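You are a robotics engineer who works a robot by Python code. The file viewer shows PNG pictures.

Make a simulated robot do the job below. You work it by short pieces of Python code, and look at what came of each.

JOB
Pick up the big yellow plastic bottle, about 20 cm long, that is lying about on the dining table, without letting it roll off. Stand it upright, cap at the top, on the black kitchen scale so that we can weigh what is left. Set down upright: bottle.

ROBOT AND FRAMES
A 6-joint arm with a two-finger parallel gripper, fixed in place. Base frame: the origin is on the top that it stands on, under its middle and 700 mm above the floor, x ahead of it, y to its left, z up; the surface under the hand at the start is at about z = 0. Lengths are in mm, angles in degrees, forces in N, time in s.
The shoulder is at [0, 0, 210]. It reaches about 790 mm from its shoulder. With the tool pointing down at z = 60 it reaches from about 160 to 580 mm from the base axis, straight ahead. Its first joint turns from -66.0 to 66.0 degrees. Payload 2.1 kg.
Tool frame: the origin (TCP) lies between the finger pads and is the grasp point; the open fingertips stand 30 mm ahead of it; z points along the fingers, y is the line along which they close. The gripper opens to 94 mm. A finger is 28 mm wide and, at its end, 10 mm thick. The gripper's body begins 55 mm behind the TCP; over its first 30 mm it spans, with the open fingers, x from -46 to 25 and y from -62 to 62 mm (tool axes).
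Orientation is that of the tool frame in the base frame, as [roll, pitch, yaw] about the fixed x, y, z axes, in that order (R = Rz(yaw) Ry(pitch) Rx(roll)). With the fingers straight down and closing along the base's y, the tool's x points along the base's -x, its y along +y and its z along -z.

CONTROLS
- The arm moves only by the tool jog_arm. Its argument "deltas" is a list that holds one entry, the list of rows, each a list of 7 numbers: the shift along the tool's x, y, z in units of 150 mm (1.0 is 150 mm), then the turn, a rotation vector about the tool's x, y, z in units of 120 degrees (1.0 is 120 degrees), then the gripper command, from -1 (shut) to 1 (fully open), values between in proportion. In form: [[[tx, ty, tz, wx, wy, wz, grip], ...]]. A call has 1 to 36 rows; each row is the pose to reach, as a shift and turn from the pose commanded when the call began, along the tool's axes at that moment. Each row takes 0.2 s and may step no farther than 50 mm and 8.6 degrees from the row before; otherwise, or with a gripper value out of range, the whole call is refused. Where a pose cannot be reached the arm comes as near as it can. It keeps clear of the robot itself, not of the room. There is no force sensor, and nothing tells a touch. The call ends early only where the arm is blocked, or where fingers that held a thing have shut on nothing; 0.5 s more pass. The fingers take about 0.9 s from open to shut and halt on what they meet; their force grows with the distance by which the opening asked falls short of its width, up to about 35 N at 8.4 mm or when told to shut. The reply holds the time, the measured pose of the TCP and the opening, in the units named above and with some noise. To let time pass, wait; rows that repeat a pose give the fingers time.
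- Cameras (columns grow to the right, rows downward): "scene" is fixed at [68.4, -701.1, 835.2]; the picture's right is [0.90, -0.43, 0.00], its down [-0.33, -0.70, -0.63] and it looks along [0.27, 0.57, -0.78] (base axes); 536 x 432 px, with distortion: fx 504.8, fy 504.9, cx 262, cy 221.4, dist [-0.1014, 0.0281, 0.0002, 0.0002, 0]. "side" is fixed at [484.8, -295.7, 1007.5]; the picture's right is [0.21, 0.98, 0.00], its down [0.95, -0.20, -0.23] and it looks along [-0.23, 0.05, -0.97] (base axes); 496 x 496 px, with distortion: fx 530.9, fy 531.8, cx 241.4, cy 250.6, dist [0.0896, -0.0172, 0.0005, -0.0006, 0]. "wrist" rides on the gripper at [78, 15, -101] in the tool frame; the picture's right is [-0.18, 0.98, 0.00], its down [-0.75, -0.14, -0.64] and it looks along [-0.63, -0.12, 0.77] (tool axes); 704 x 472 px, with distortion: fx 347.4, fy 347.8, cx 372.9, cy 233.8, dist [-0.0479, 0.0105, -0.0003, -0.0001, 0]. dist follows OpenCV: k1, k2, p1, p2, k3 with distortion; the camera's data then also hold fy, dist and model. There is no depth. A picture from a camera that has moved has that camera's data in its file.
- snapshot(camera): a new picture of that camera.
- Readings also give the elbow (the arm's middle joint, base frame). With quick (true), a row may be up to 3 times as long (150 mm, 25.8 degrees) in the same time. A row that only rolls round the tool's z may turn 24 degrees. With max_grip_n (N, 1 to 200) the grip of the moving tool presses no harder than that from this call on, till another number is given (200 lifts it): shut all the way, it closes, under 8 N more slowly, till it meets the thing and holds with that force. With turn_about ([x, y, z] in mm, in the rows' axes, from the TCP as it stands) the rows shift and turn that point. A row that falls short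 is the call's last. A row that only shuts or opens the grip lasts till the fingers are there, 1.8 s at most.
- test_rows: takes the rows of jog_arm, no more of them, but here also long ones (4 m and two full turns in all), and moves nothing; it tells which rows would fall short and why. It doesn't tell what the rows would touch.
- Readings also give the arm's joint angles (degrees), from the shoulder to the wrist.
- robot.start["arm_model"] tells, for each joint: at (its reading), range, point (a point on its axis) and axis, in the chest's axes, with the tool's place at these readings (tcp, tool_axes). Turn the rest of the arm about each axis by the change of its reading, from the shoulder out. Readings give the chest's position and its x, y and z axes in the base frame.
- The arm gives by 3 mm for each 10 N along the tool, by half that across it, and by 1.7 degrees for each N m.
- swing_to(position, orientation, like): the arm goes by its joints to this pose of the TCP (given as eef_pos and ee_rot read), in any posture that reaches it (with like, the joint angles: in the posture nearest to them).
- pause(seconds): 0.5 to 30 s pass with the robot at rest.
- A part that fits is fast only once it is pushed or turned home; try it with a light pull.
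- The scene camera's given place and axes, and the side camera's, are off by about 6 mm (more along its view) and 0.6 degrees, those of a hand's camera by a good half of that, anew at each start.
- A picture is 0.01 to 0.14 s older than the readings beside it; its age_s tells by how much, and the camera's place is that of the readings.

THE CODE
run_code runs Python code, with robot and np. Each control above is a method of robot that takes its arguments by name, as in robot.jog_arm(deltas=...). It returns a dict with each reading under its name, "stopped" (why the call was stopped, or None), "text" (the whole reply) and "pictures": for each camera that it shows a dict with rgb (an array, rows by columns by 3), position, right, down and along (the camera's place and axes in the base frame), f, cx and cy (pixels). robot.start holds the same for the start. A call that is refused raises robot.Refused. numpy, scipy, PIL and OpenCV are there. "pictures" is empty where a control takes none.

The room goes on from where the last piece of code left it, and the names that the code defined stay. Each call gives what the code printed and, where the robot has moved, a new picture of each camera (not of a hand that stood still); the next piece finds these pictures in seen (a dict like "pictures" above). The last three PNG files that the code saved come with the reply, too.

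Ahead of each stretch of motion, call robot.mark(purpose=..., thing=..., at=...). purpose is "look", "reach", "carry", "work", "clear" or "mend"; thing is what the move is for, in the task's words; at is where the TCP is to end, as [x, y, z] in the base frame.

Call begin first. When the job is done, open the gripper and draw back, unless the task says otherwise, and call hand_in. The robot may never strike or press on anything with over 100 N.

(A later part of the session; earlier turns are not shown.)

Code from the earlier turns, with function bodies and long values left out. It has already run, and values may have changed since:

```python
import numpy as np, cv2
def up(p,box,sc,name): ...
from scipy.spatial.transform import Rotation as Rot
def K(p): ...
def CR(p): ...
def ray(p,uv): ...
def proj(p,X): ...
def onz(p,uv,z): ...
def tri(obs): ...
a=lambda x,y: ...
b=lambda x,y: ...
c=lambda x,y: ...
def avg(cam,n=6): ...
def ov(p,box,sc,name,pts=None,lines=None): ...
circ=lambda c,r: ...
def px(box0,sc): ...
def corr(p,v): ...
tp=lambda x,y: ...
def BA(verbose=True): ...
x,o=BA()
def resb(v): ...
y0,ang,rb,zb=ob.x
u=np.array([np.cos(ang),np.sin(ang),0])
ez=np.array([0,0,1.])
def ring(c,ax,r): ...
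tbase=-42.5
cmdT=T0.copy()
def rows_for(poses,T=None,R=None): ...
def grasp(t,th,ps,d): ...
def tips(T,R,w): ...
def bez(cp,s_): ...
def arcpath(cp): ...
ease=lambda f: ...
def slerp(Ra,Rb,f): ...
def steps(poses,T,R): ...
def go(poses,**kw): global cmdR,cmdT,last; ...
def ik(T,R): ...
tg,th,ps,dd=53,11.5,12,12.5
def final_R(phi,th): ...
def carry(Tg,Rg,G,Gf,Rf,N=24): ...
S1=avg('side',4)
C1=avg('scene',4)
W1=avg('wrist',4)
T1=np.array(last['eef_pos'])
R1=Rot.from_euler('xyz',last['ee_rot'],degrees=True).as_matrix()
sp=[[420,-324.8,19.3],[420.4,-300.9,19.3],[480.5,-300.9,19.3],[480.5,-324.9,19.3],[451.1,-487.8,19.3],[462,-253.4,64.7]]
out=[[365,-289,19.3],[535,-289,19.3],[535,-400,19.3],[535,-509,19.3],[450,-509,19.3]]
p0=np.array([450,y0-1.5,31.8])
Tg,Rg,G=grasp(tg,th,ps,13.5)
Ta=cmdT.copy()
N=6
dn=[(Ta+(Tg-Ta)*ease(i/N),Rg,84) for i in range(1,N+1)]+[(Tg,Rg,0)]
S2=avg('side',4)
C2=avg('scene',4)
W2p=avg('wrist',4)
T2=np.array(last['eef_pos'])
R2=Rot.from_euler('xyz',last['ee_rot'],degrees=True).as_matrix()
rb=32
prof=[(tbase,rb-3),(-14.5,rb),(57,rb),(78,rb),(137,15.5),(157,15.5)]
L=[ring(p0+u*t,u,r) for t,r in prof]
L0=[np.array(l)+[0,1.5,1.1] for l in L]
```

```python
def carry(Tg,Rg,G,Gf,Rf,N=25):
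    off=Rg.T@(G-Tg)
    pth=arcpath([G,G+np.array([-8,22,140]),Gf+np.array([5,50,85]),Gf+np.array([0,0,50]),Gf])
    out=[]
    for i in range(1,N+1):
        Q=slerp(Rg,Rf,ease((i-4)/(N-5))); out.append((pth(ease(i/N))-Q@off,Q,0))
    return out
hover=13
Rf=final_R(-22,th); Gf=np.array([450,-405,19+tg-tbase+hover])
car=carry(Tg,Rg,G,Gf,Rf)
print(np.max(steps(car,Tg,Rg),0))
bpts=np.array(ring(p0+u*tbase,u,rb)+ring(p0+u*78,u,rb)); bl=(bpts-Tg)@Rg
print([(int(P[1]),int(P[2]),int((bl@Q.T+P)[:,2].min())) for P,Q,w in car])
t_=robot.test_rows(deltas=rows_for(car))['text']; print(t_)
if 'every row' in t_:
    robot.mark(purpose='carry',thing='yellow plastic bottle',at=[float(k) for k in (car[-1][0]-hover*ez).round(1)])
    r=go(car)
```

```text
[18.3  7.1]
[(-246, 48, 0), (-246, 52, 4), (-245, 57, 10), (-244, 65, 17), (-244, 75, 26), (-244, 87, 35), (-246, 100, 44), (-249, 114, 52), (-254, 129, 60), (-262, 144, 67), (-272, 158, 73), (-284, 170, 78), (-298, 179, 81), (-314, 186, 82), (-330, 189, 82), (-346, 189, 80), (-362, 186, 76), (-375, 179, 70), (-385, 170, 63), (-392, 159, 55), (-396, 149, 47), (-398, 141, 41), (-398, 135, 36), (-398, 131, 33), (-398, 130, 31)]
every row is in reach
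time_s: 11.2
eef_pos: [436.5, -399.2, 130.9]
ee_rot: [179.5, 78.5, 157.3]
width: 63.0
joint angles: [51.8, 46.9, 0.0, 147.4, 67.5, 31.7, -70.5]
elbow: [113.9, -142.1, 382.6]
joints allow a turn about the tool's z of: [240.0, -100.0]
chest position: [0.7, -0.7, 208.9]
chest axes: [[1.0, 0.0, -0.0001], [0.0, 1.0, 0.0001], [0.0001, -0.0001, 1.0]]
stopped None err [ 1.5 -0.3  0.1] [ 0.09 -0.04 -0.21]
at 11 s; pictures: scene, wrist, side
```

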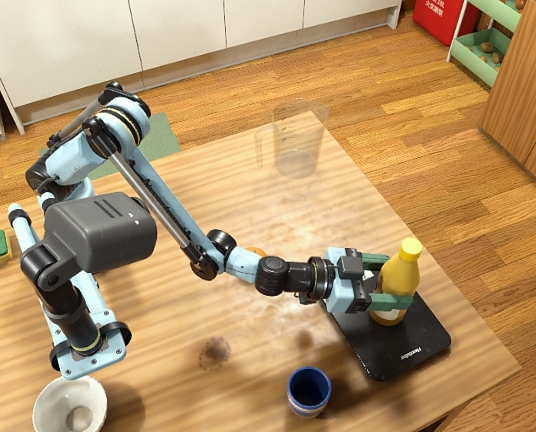

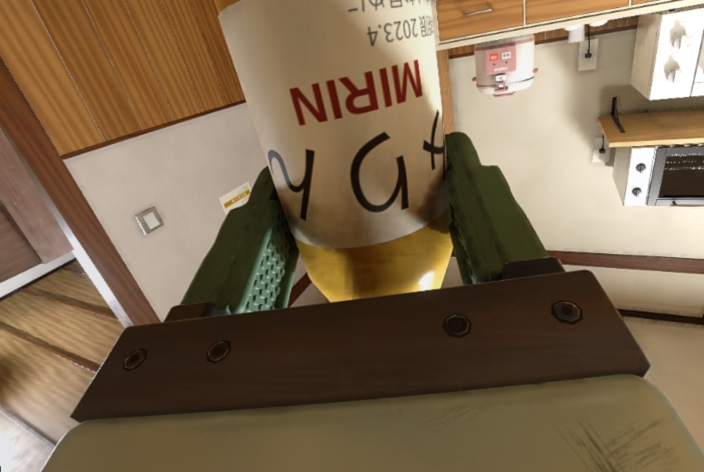

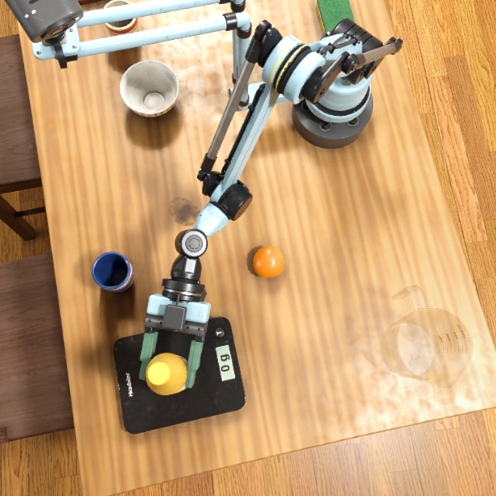

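```python
S3=corr(avg('side',4),x[:6]);C3=corr(avg('scene',4),x[6:12]);W3=avg('wrist',4)
T3=np.array(last['eef_pos']);R3=Rot.from_euler('xyz',last['ee_rot'],degrees=True).as_matrix()
mv=lambda X:(np.array(X)-T2)@R2@R3.T+T3
L3=[mv(l) for l in L]
print(mv(p0+u*tbase),R3@R2.T@u)
ov(C3,(340,225,450,345),9,'b.png',tips(T3,R3,63),L3)
ov(S3,(120,320,250,420),9,'c.png',tips(T3,R3,63),L3)
ov(corr(W3,x[12:18]),(170,0,530,310),4,'a.png',None,L3)
```

```text
[ 450.70746855 -406.12402966   31.74941744] [2.10282294e-03 1.54812534e-04 9.99997777e-01]
at 11 s; pictures: b.png, c.png, a.png
```

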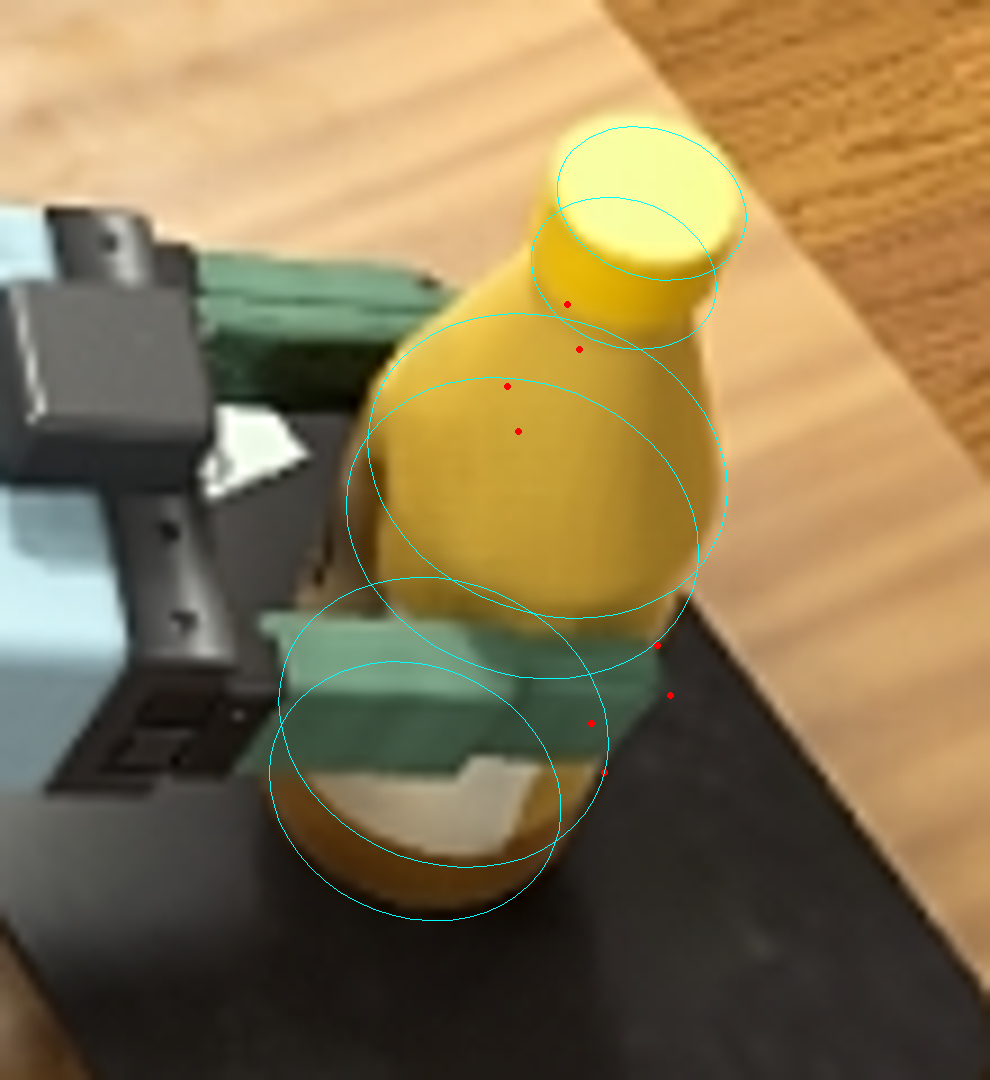

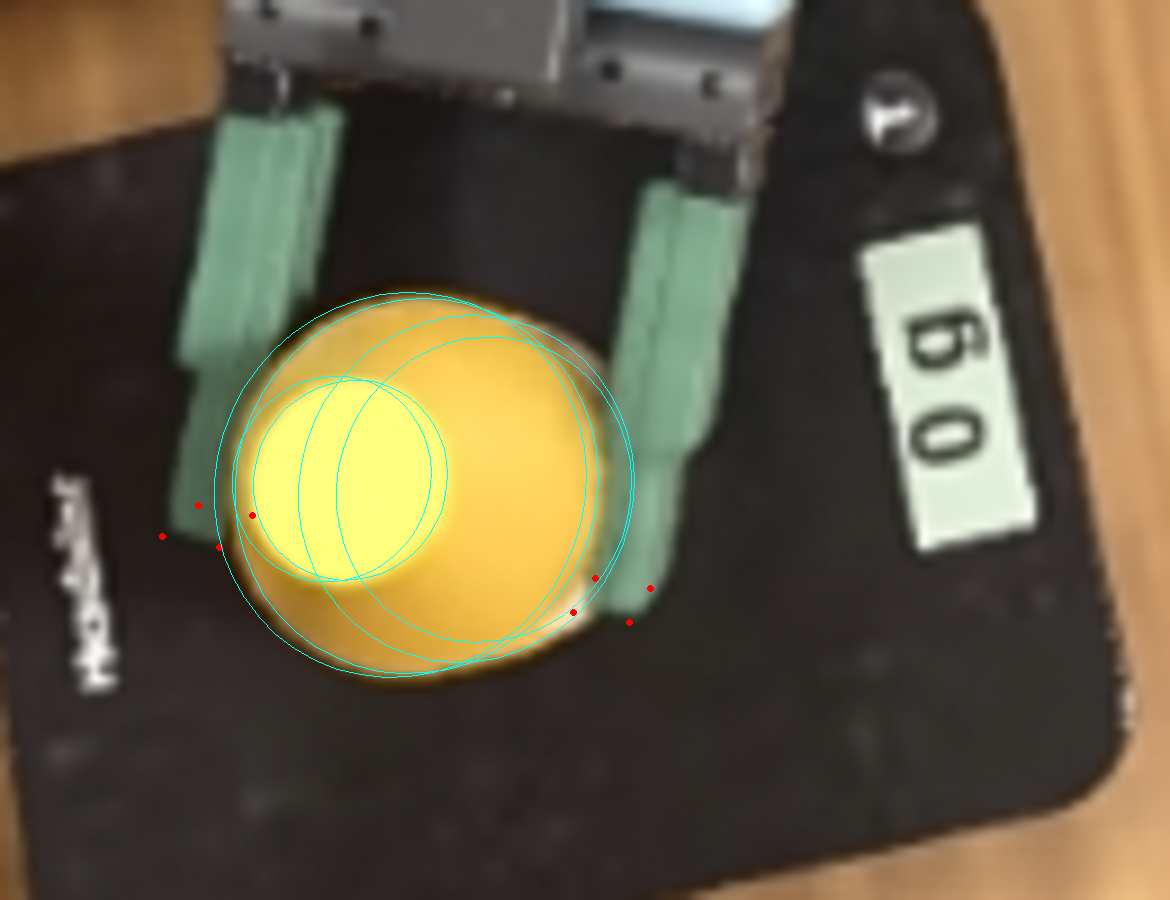

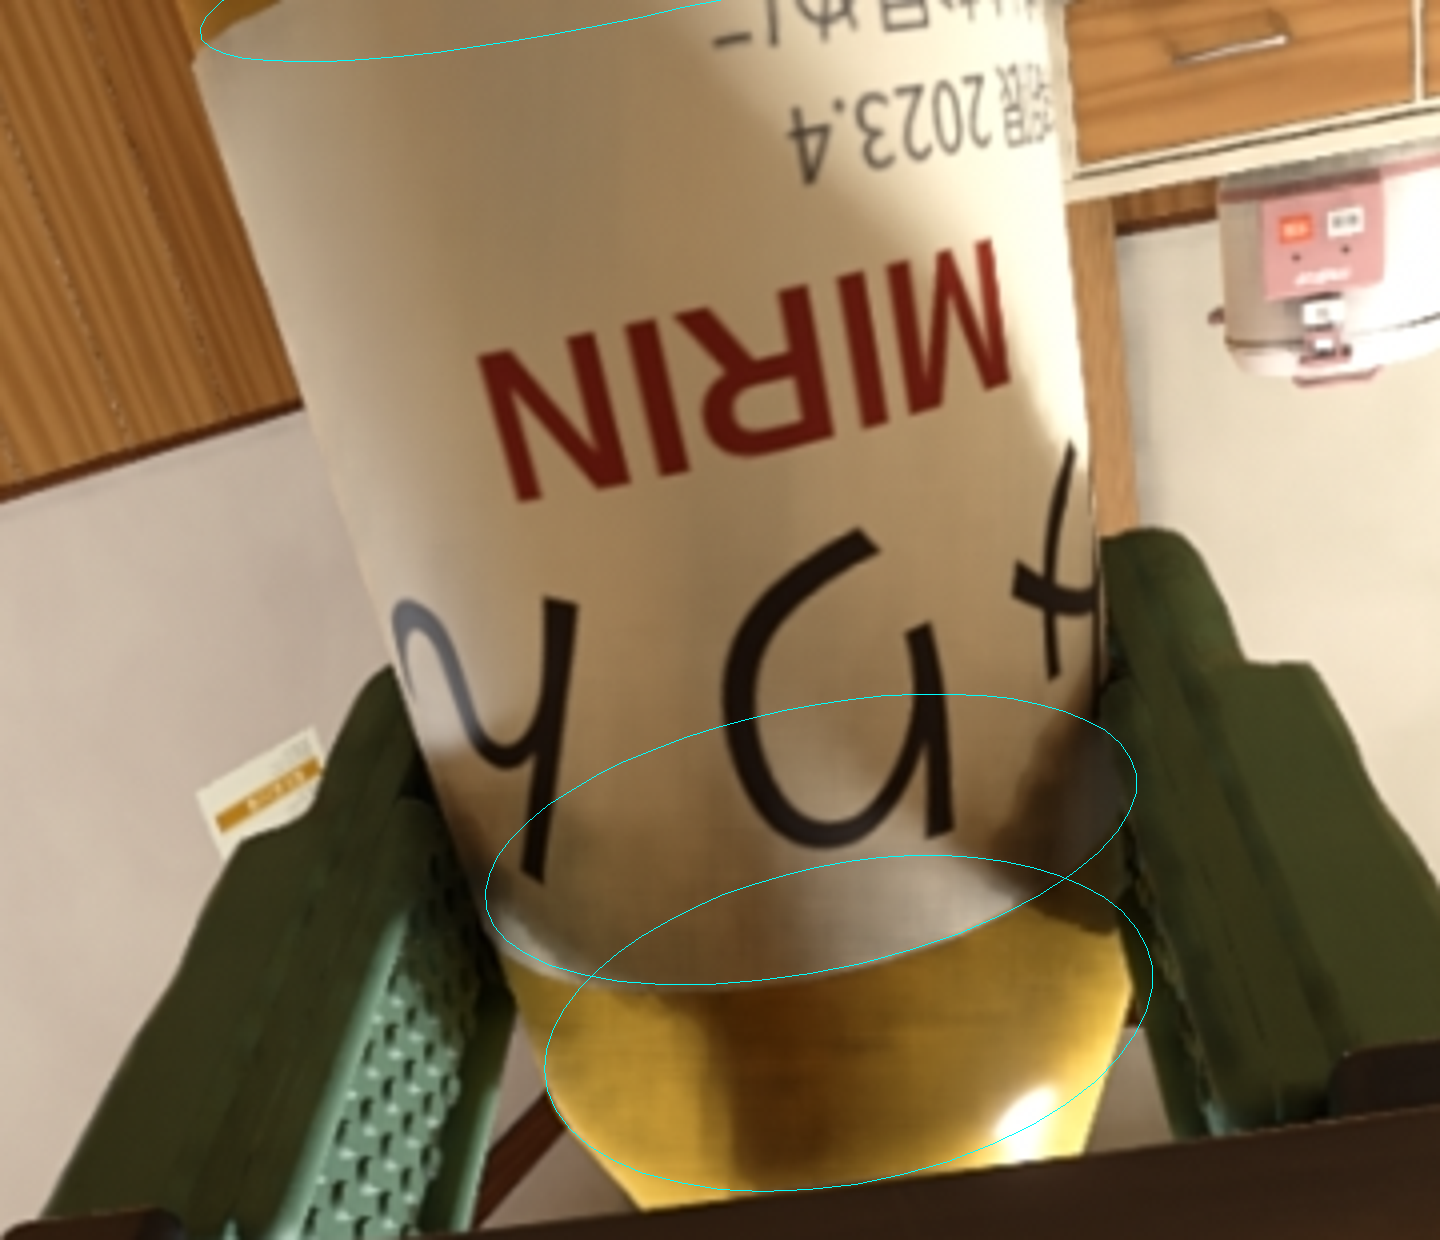

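```python
Ta=cmdT.copy();Tb=Ta-14*ez;N=4
robot.mark(purpose='carry',thing='yellow plastic bottle',at=[float(k) for k in Tb.round(1)])
r=go([(Ta+(Tb-Ta)*ease(i/N),Rf,0) for i in range(1,N+1)])
up(avg('side',3),(100,300,260,440),6,'a.png')
```

```text
time_s: 12.3
eef_pos: [435.8, -399.7, 118.0]
ee_rot: [179.3, 78.4, 157.2]
width: 63.0
joint angles: [51.8, 49.5, 0.0, 149.6, 67.6, 31.7, -70.5]
elbow: [117.3, -148.8, 373.6]
joints allow a turn about the tool's z of: [240.0, -100.0]
chest position: [0.7, -0.7, 208.9]
chest axes: [[1.0, 0.0, 0.0], [0.0, 1.0, 0.0], [0.0, 0.0, 1.0]]
stopped None err [ 0.8 -0.8  1.2] [ 0.17  0.04 -0.11]
at 12 s; pictures: scene, wrist, side, a.png
```

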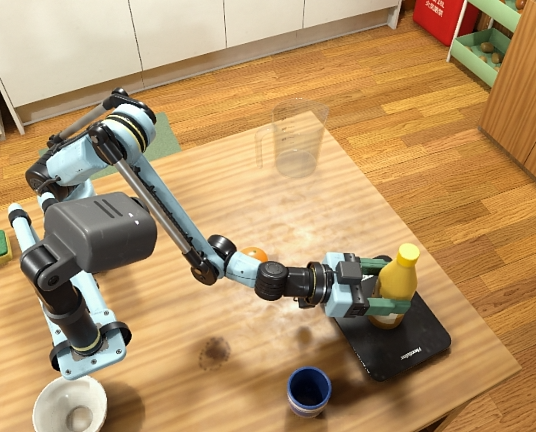

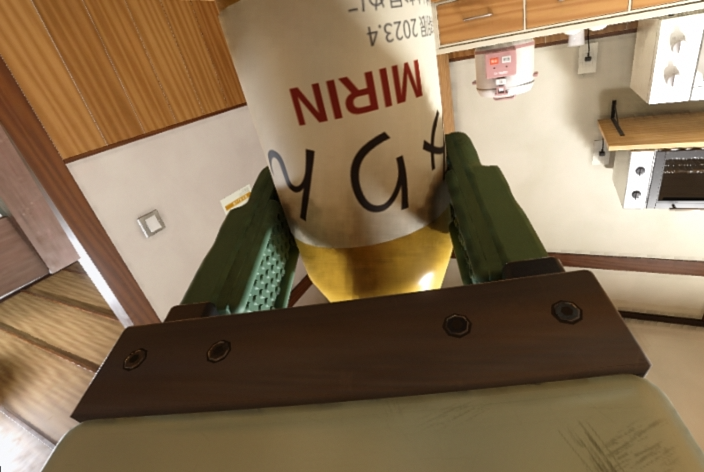

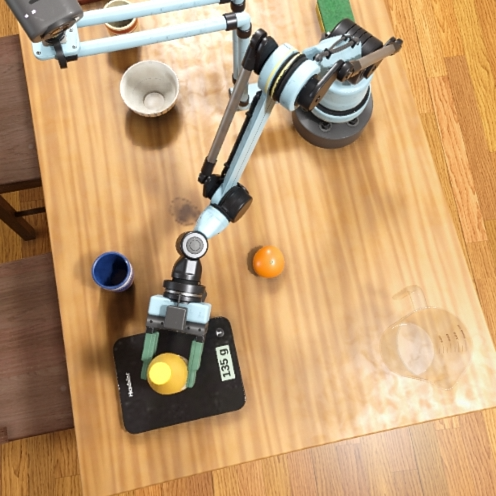

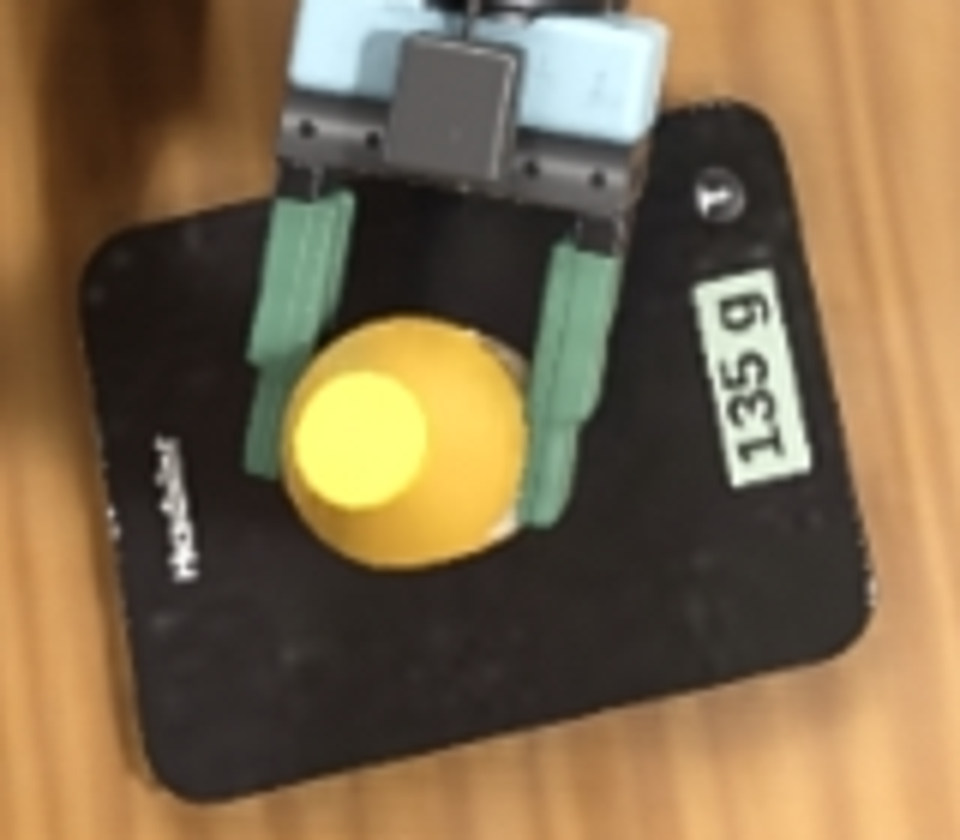

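```python
h=np.array([np.cos(np.radians(-22)),np.sin(np.radians(-22)),0]); sd=np.cross(ez,h)
Ta=cmdT.copy();Te=Ta-85*h+75*ez+8*sd;N=8
pth=arcpath([Ta,Ta-55*h+12*ez,Te])
ret=[(Ta,Rf,94)]+[(pth(ease(i/N)),Rf,94) for i in range(1,N+1)]
print(ik(Te,Rf)); t_=robot.test_rows(deltas=rows_for(ret))['text']; print(t_)
if 'every row' in t_:
    robot.mark(purpose='clear',thing='yellow plastic bottle',at=[float(k) for k in Te.round(1)])
    r=go(ret)
    up(avg('side',3),(80,240,300,440),5,'a.png');up(avg('scene',3),(230,190,470,420),4,'b.png')
```

```text
[ 57.8  23.8 146.2  70.8  37.4 -74.6]
every row is in reach
time_s: 14.9
eef_pos: [358.2, -359.0, 190.7]
ee_rot: [179.3, 78.4, 157.2]
width: 94.0
joint angles: [57.8, 23.8, 0.0, 146.3, 70.6, 37.2, -74.2]
elbow: [53.7, -83.0, 440.4]
joints allow a turn about the tool's z of: [240.0, -90.0]
chest position: [0.7, -0.7, 208.9]
chest axes: [[1.0, 0.0, 0.0], [0.0, 1.0, 0.0], [0.0, 0.0, 1.0]]
stopped None err [-1.   0.7 -1.1] [ 0.17  0.04 -0.11]
at 15 s; pictures: scene, wrist, side, a.png, b.png
```

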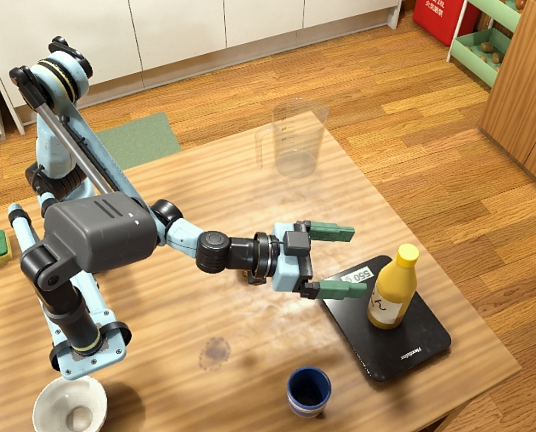

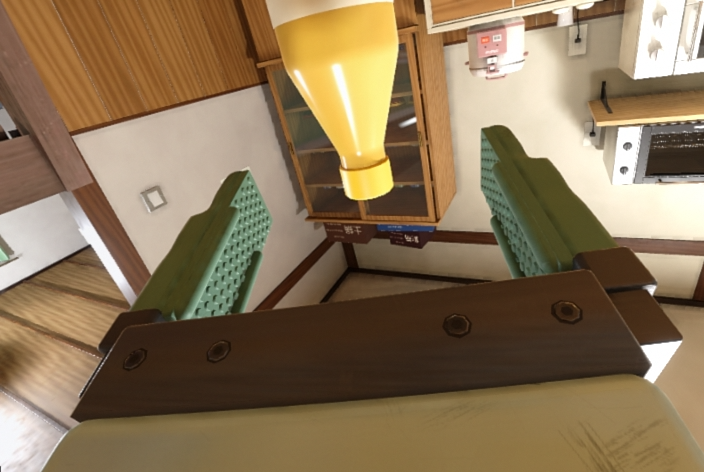

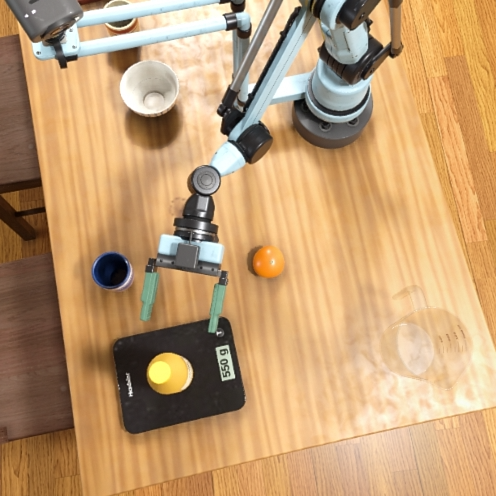

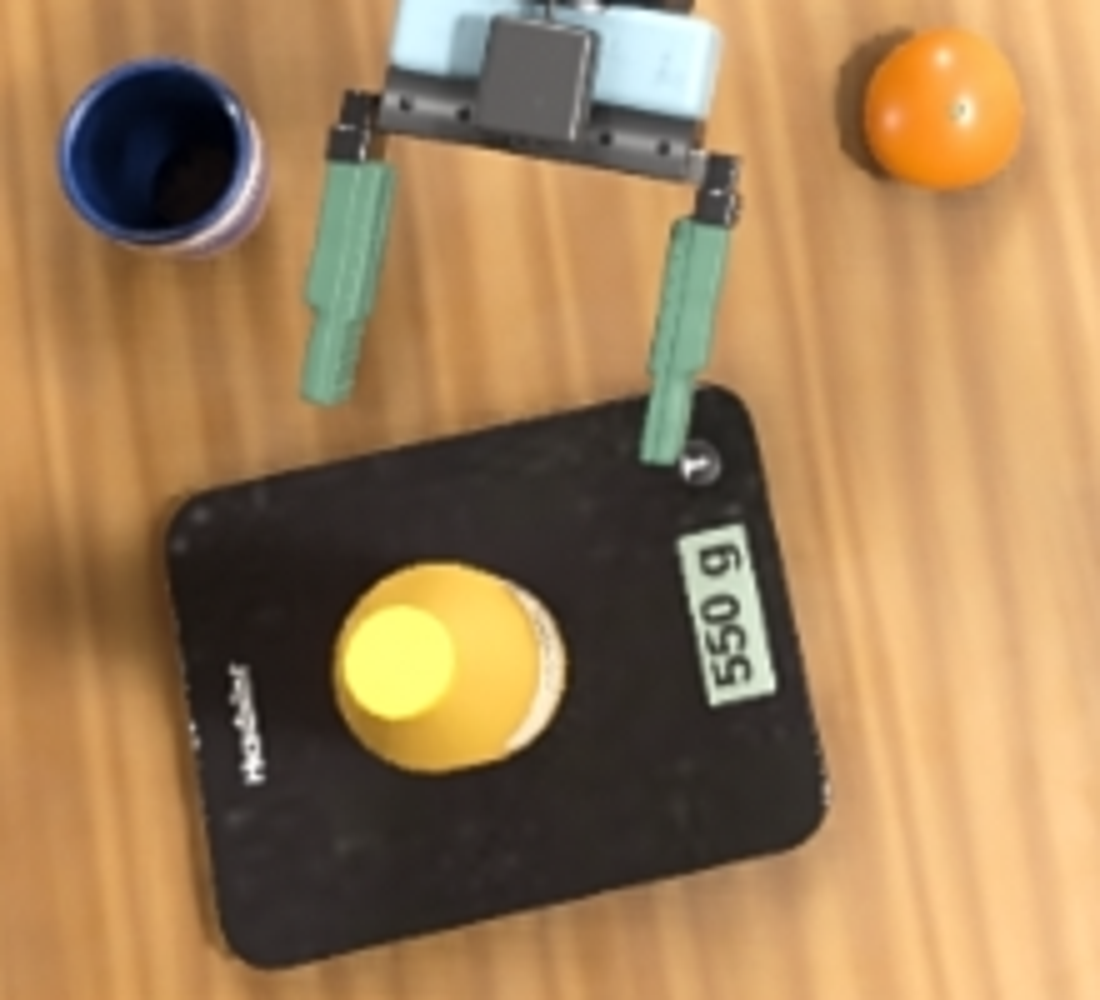

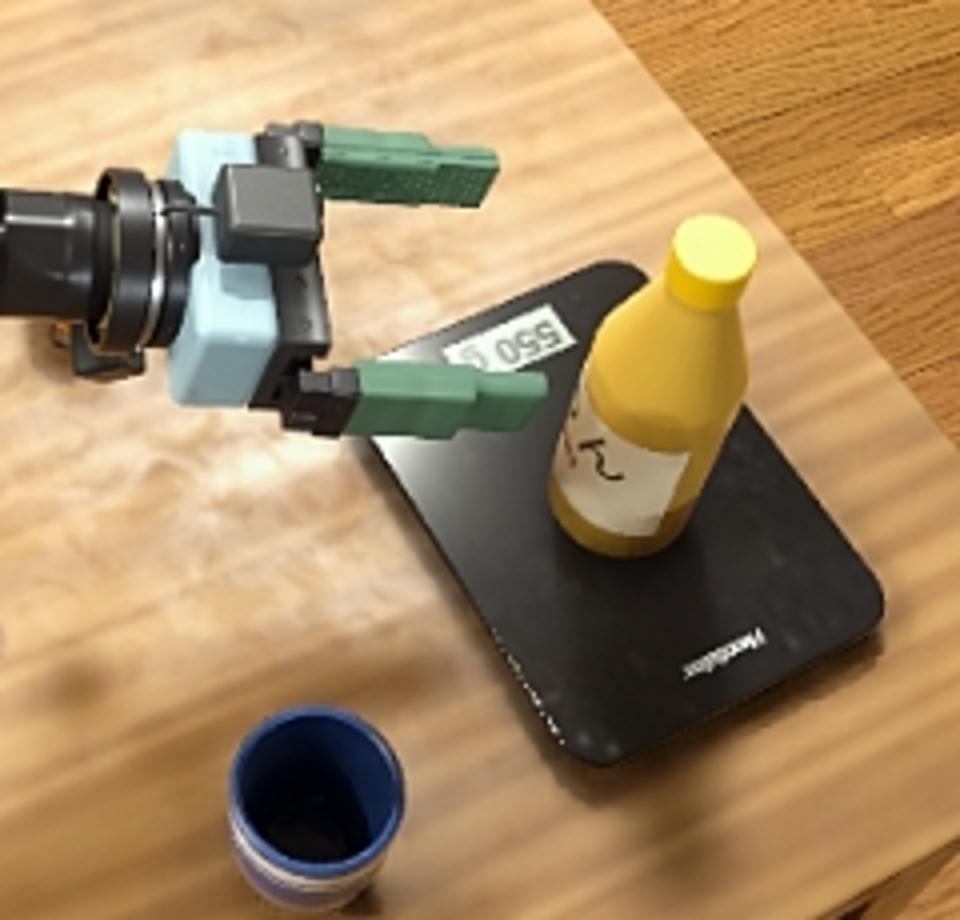

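Request:
hand_in()

```text
Handed in.
```

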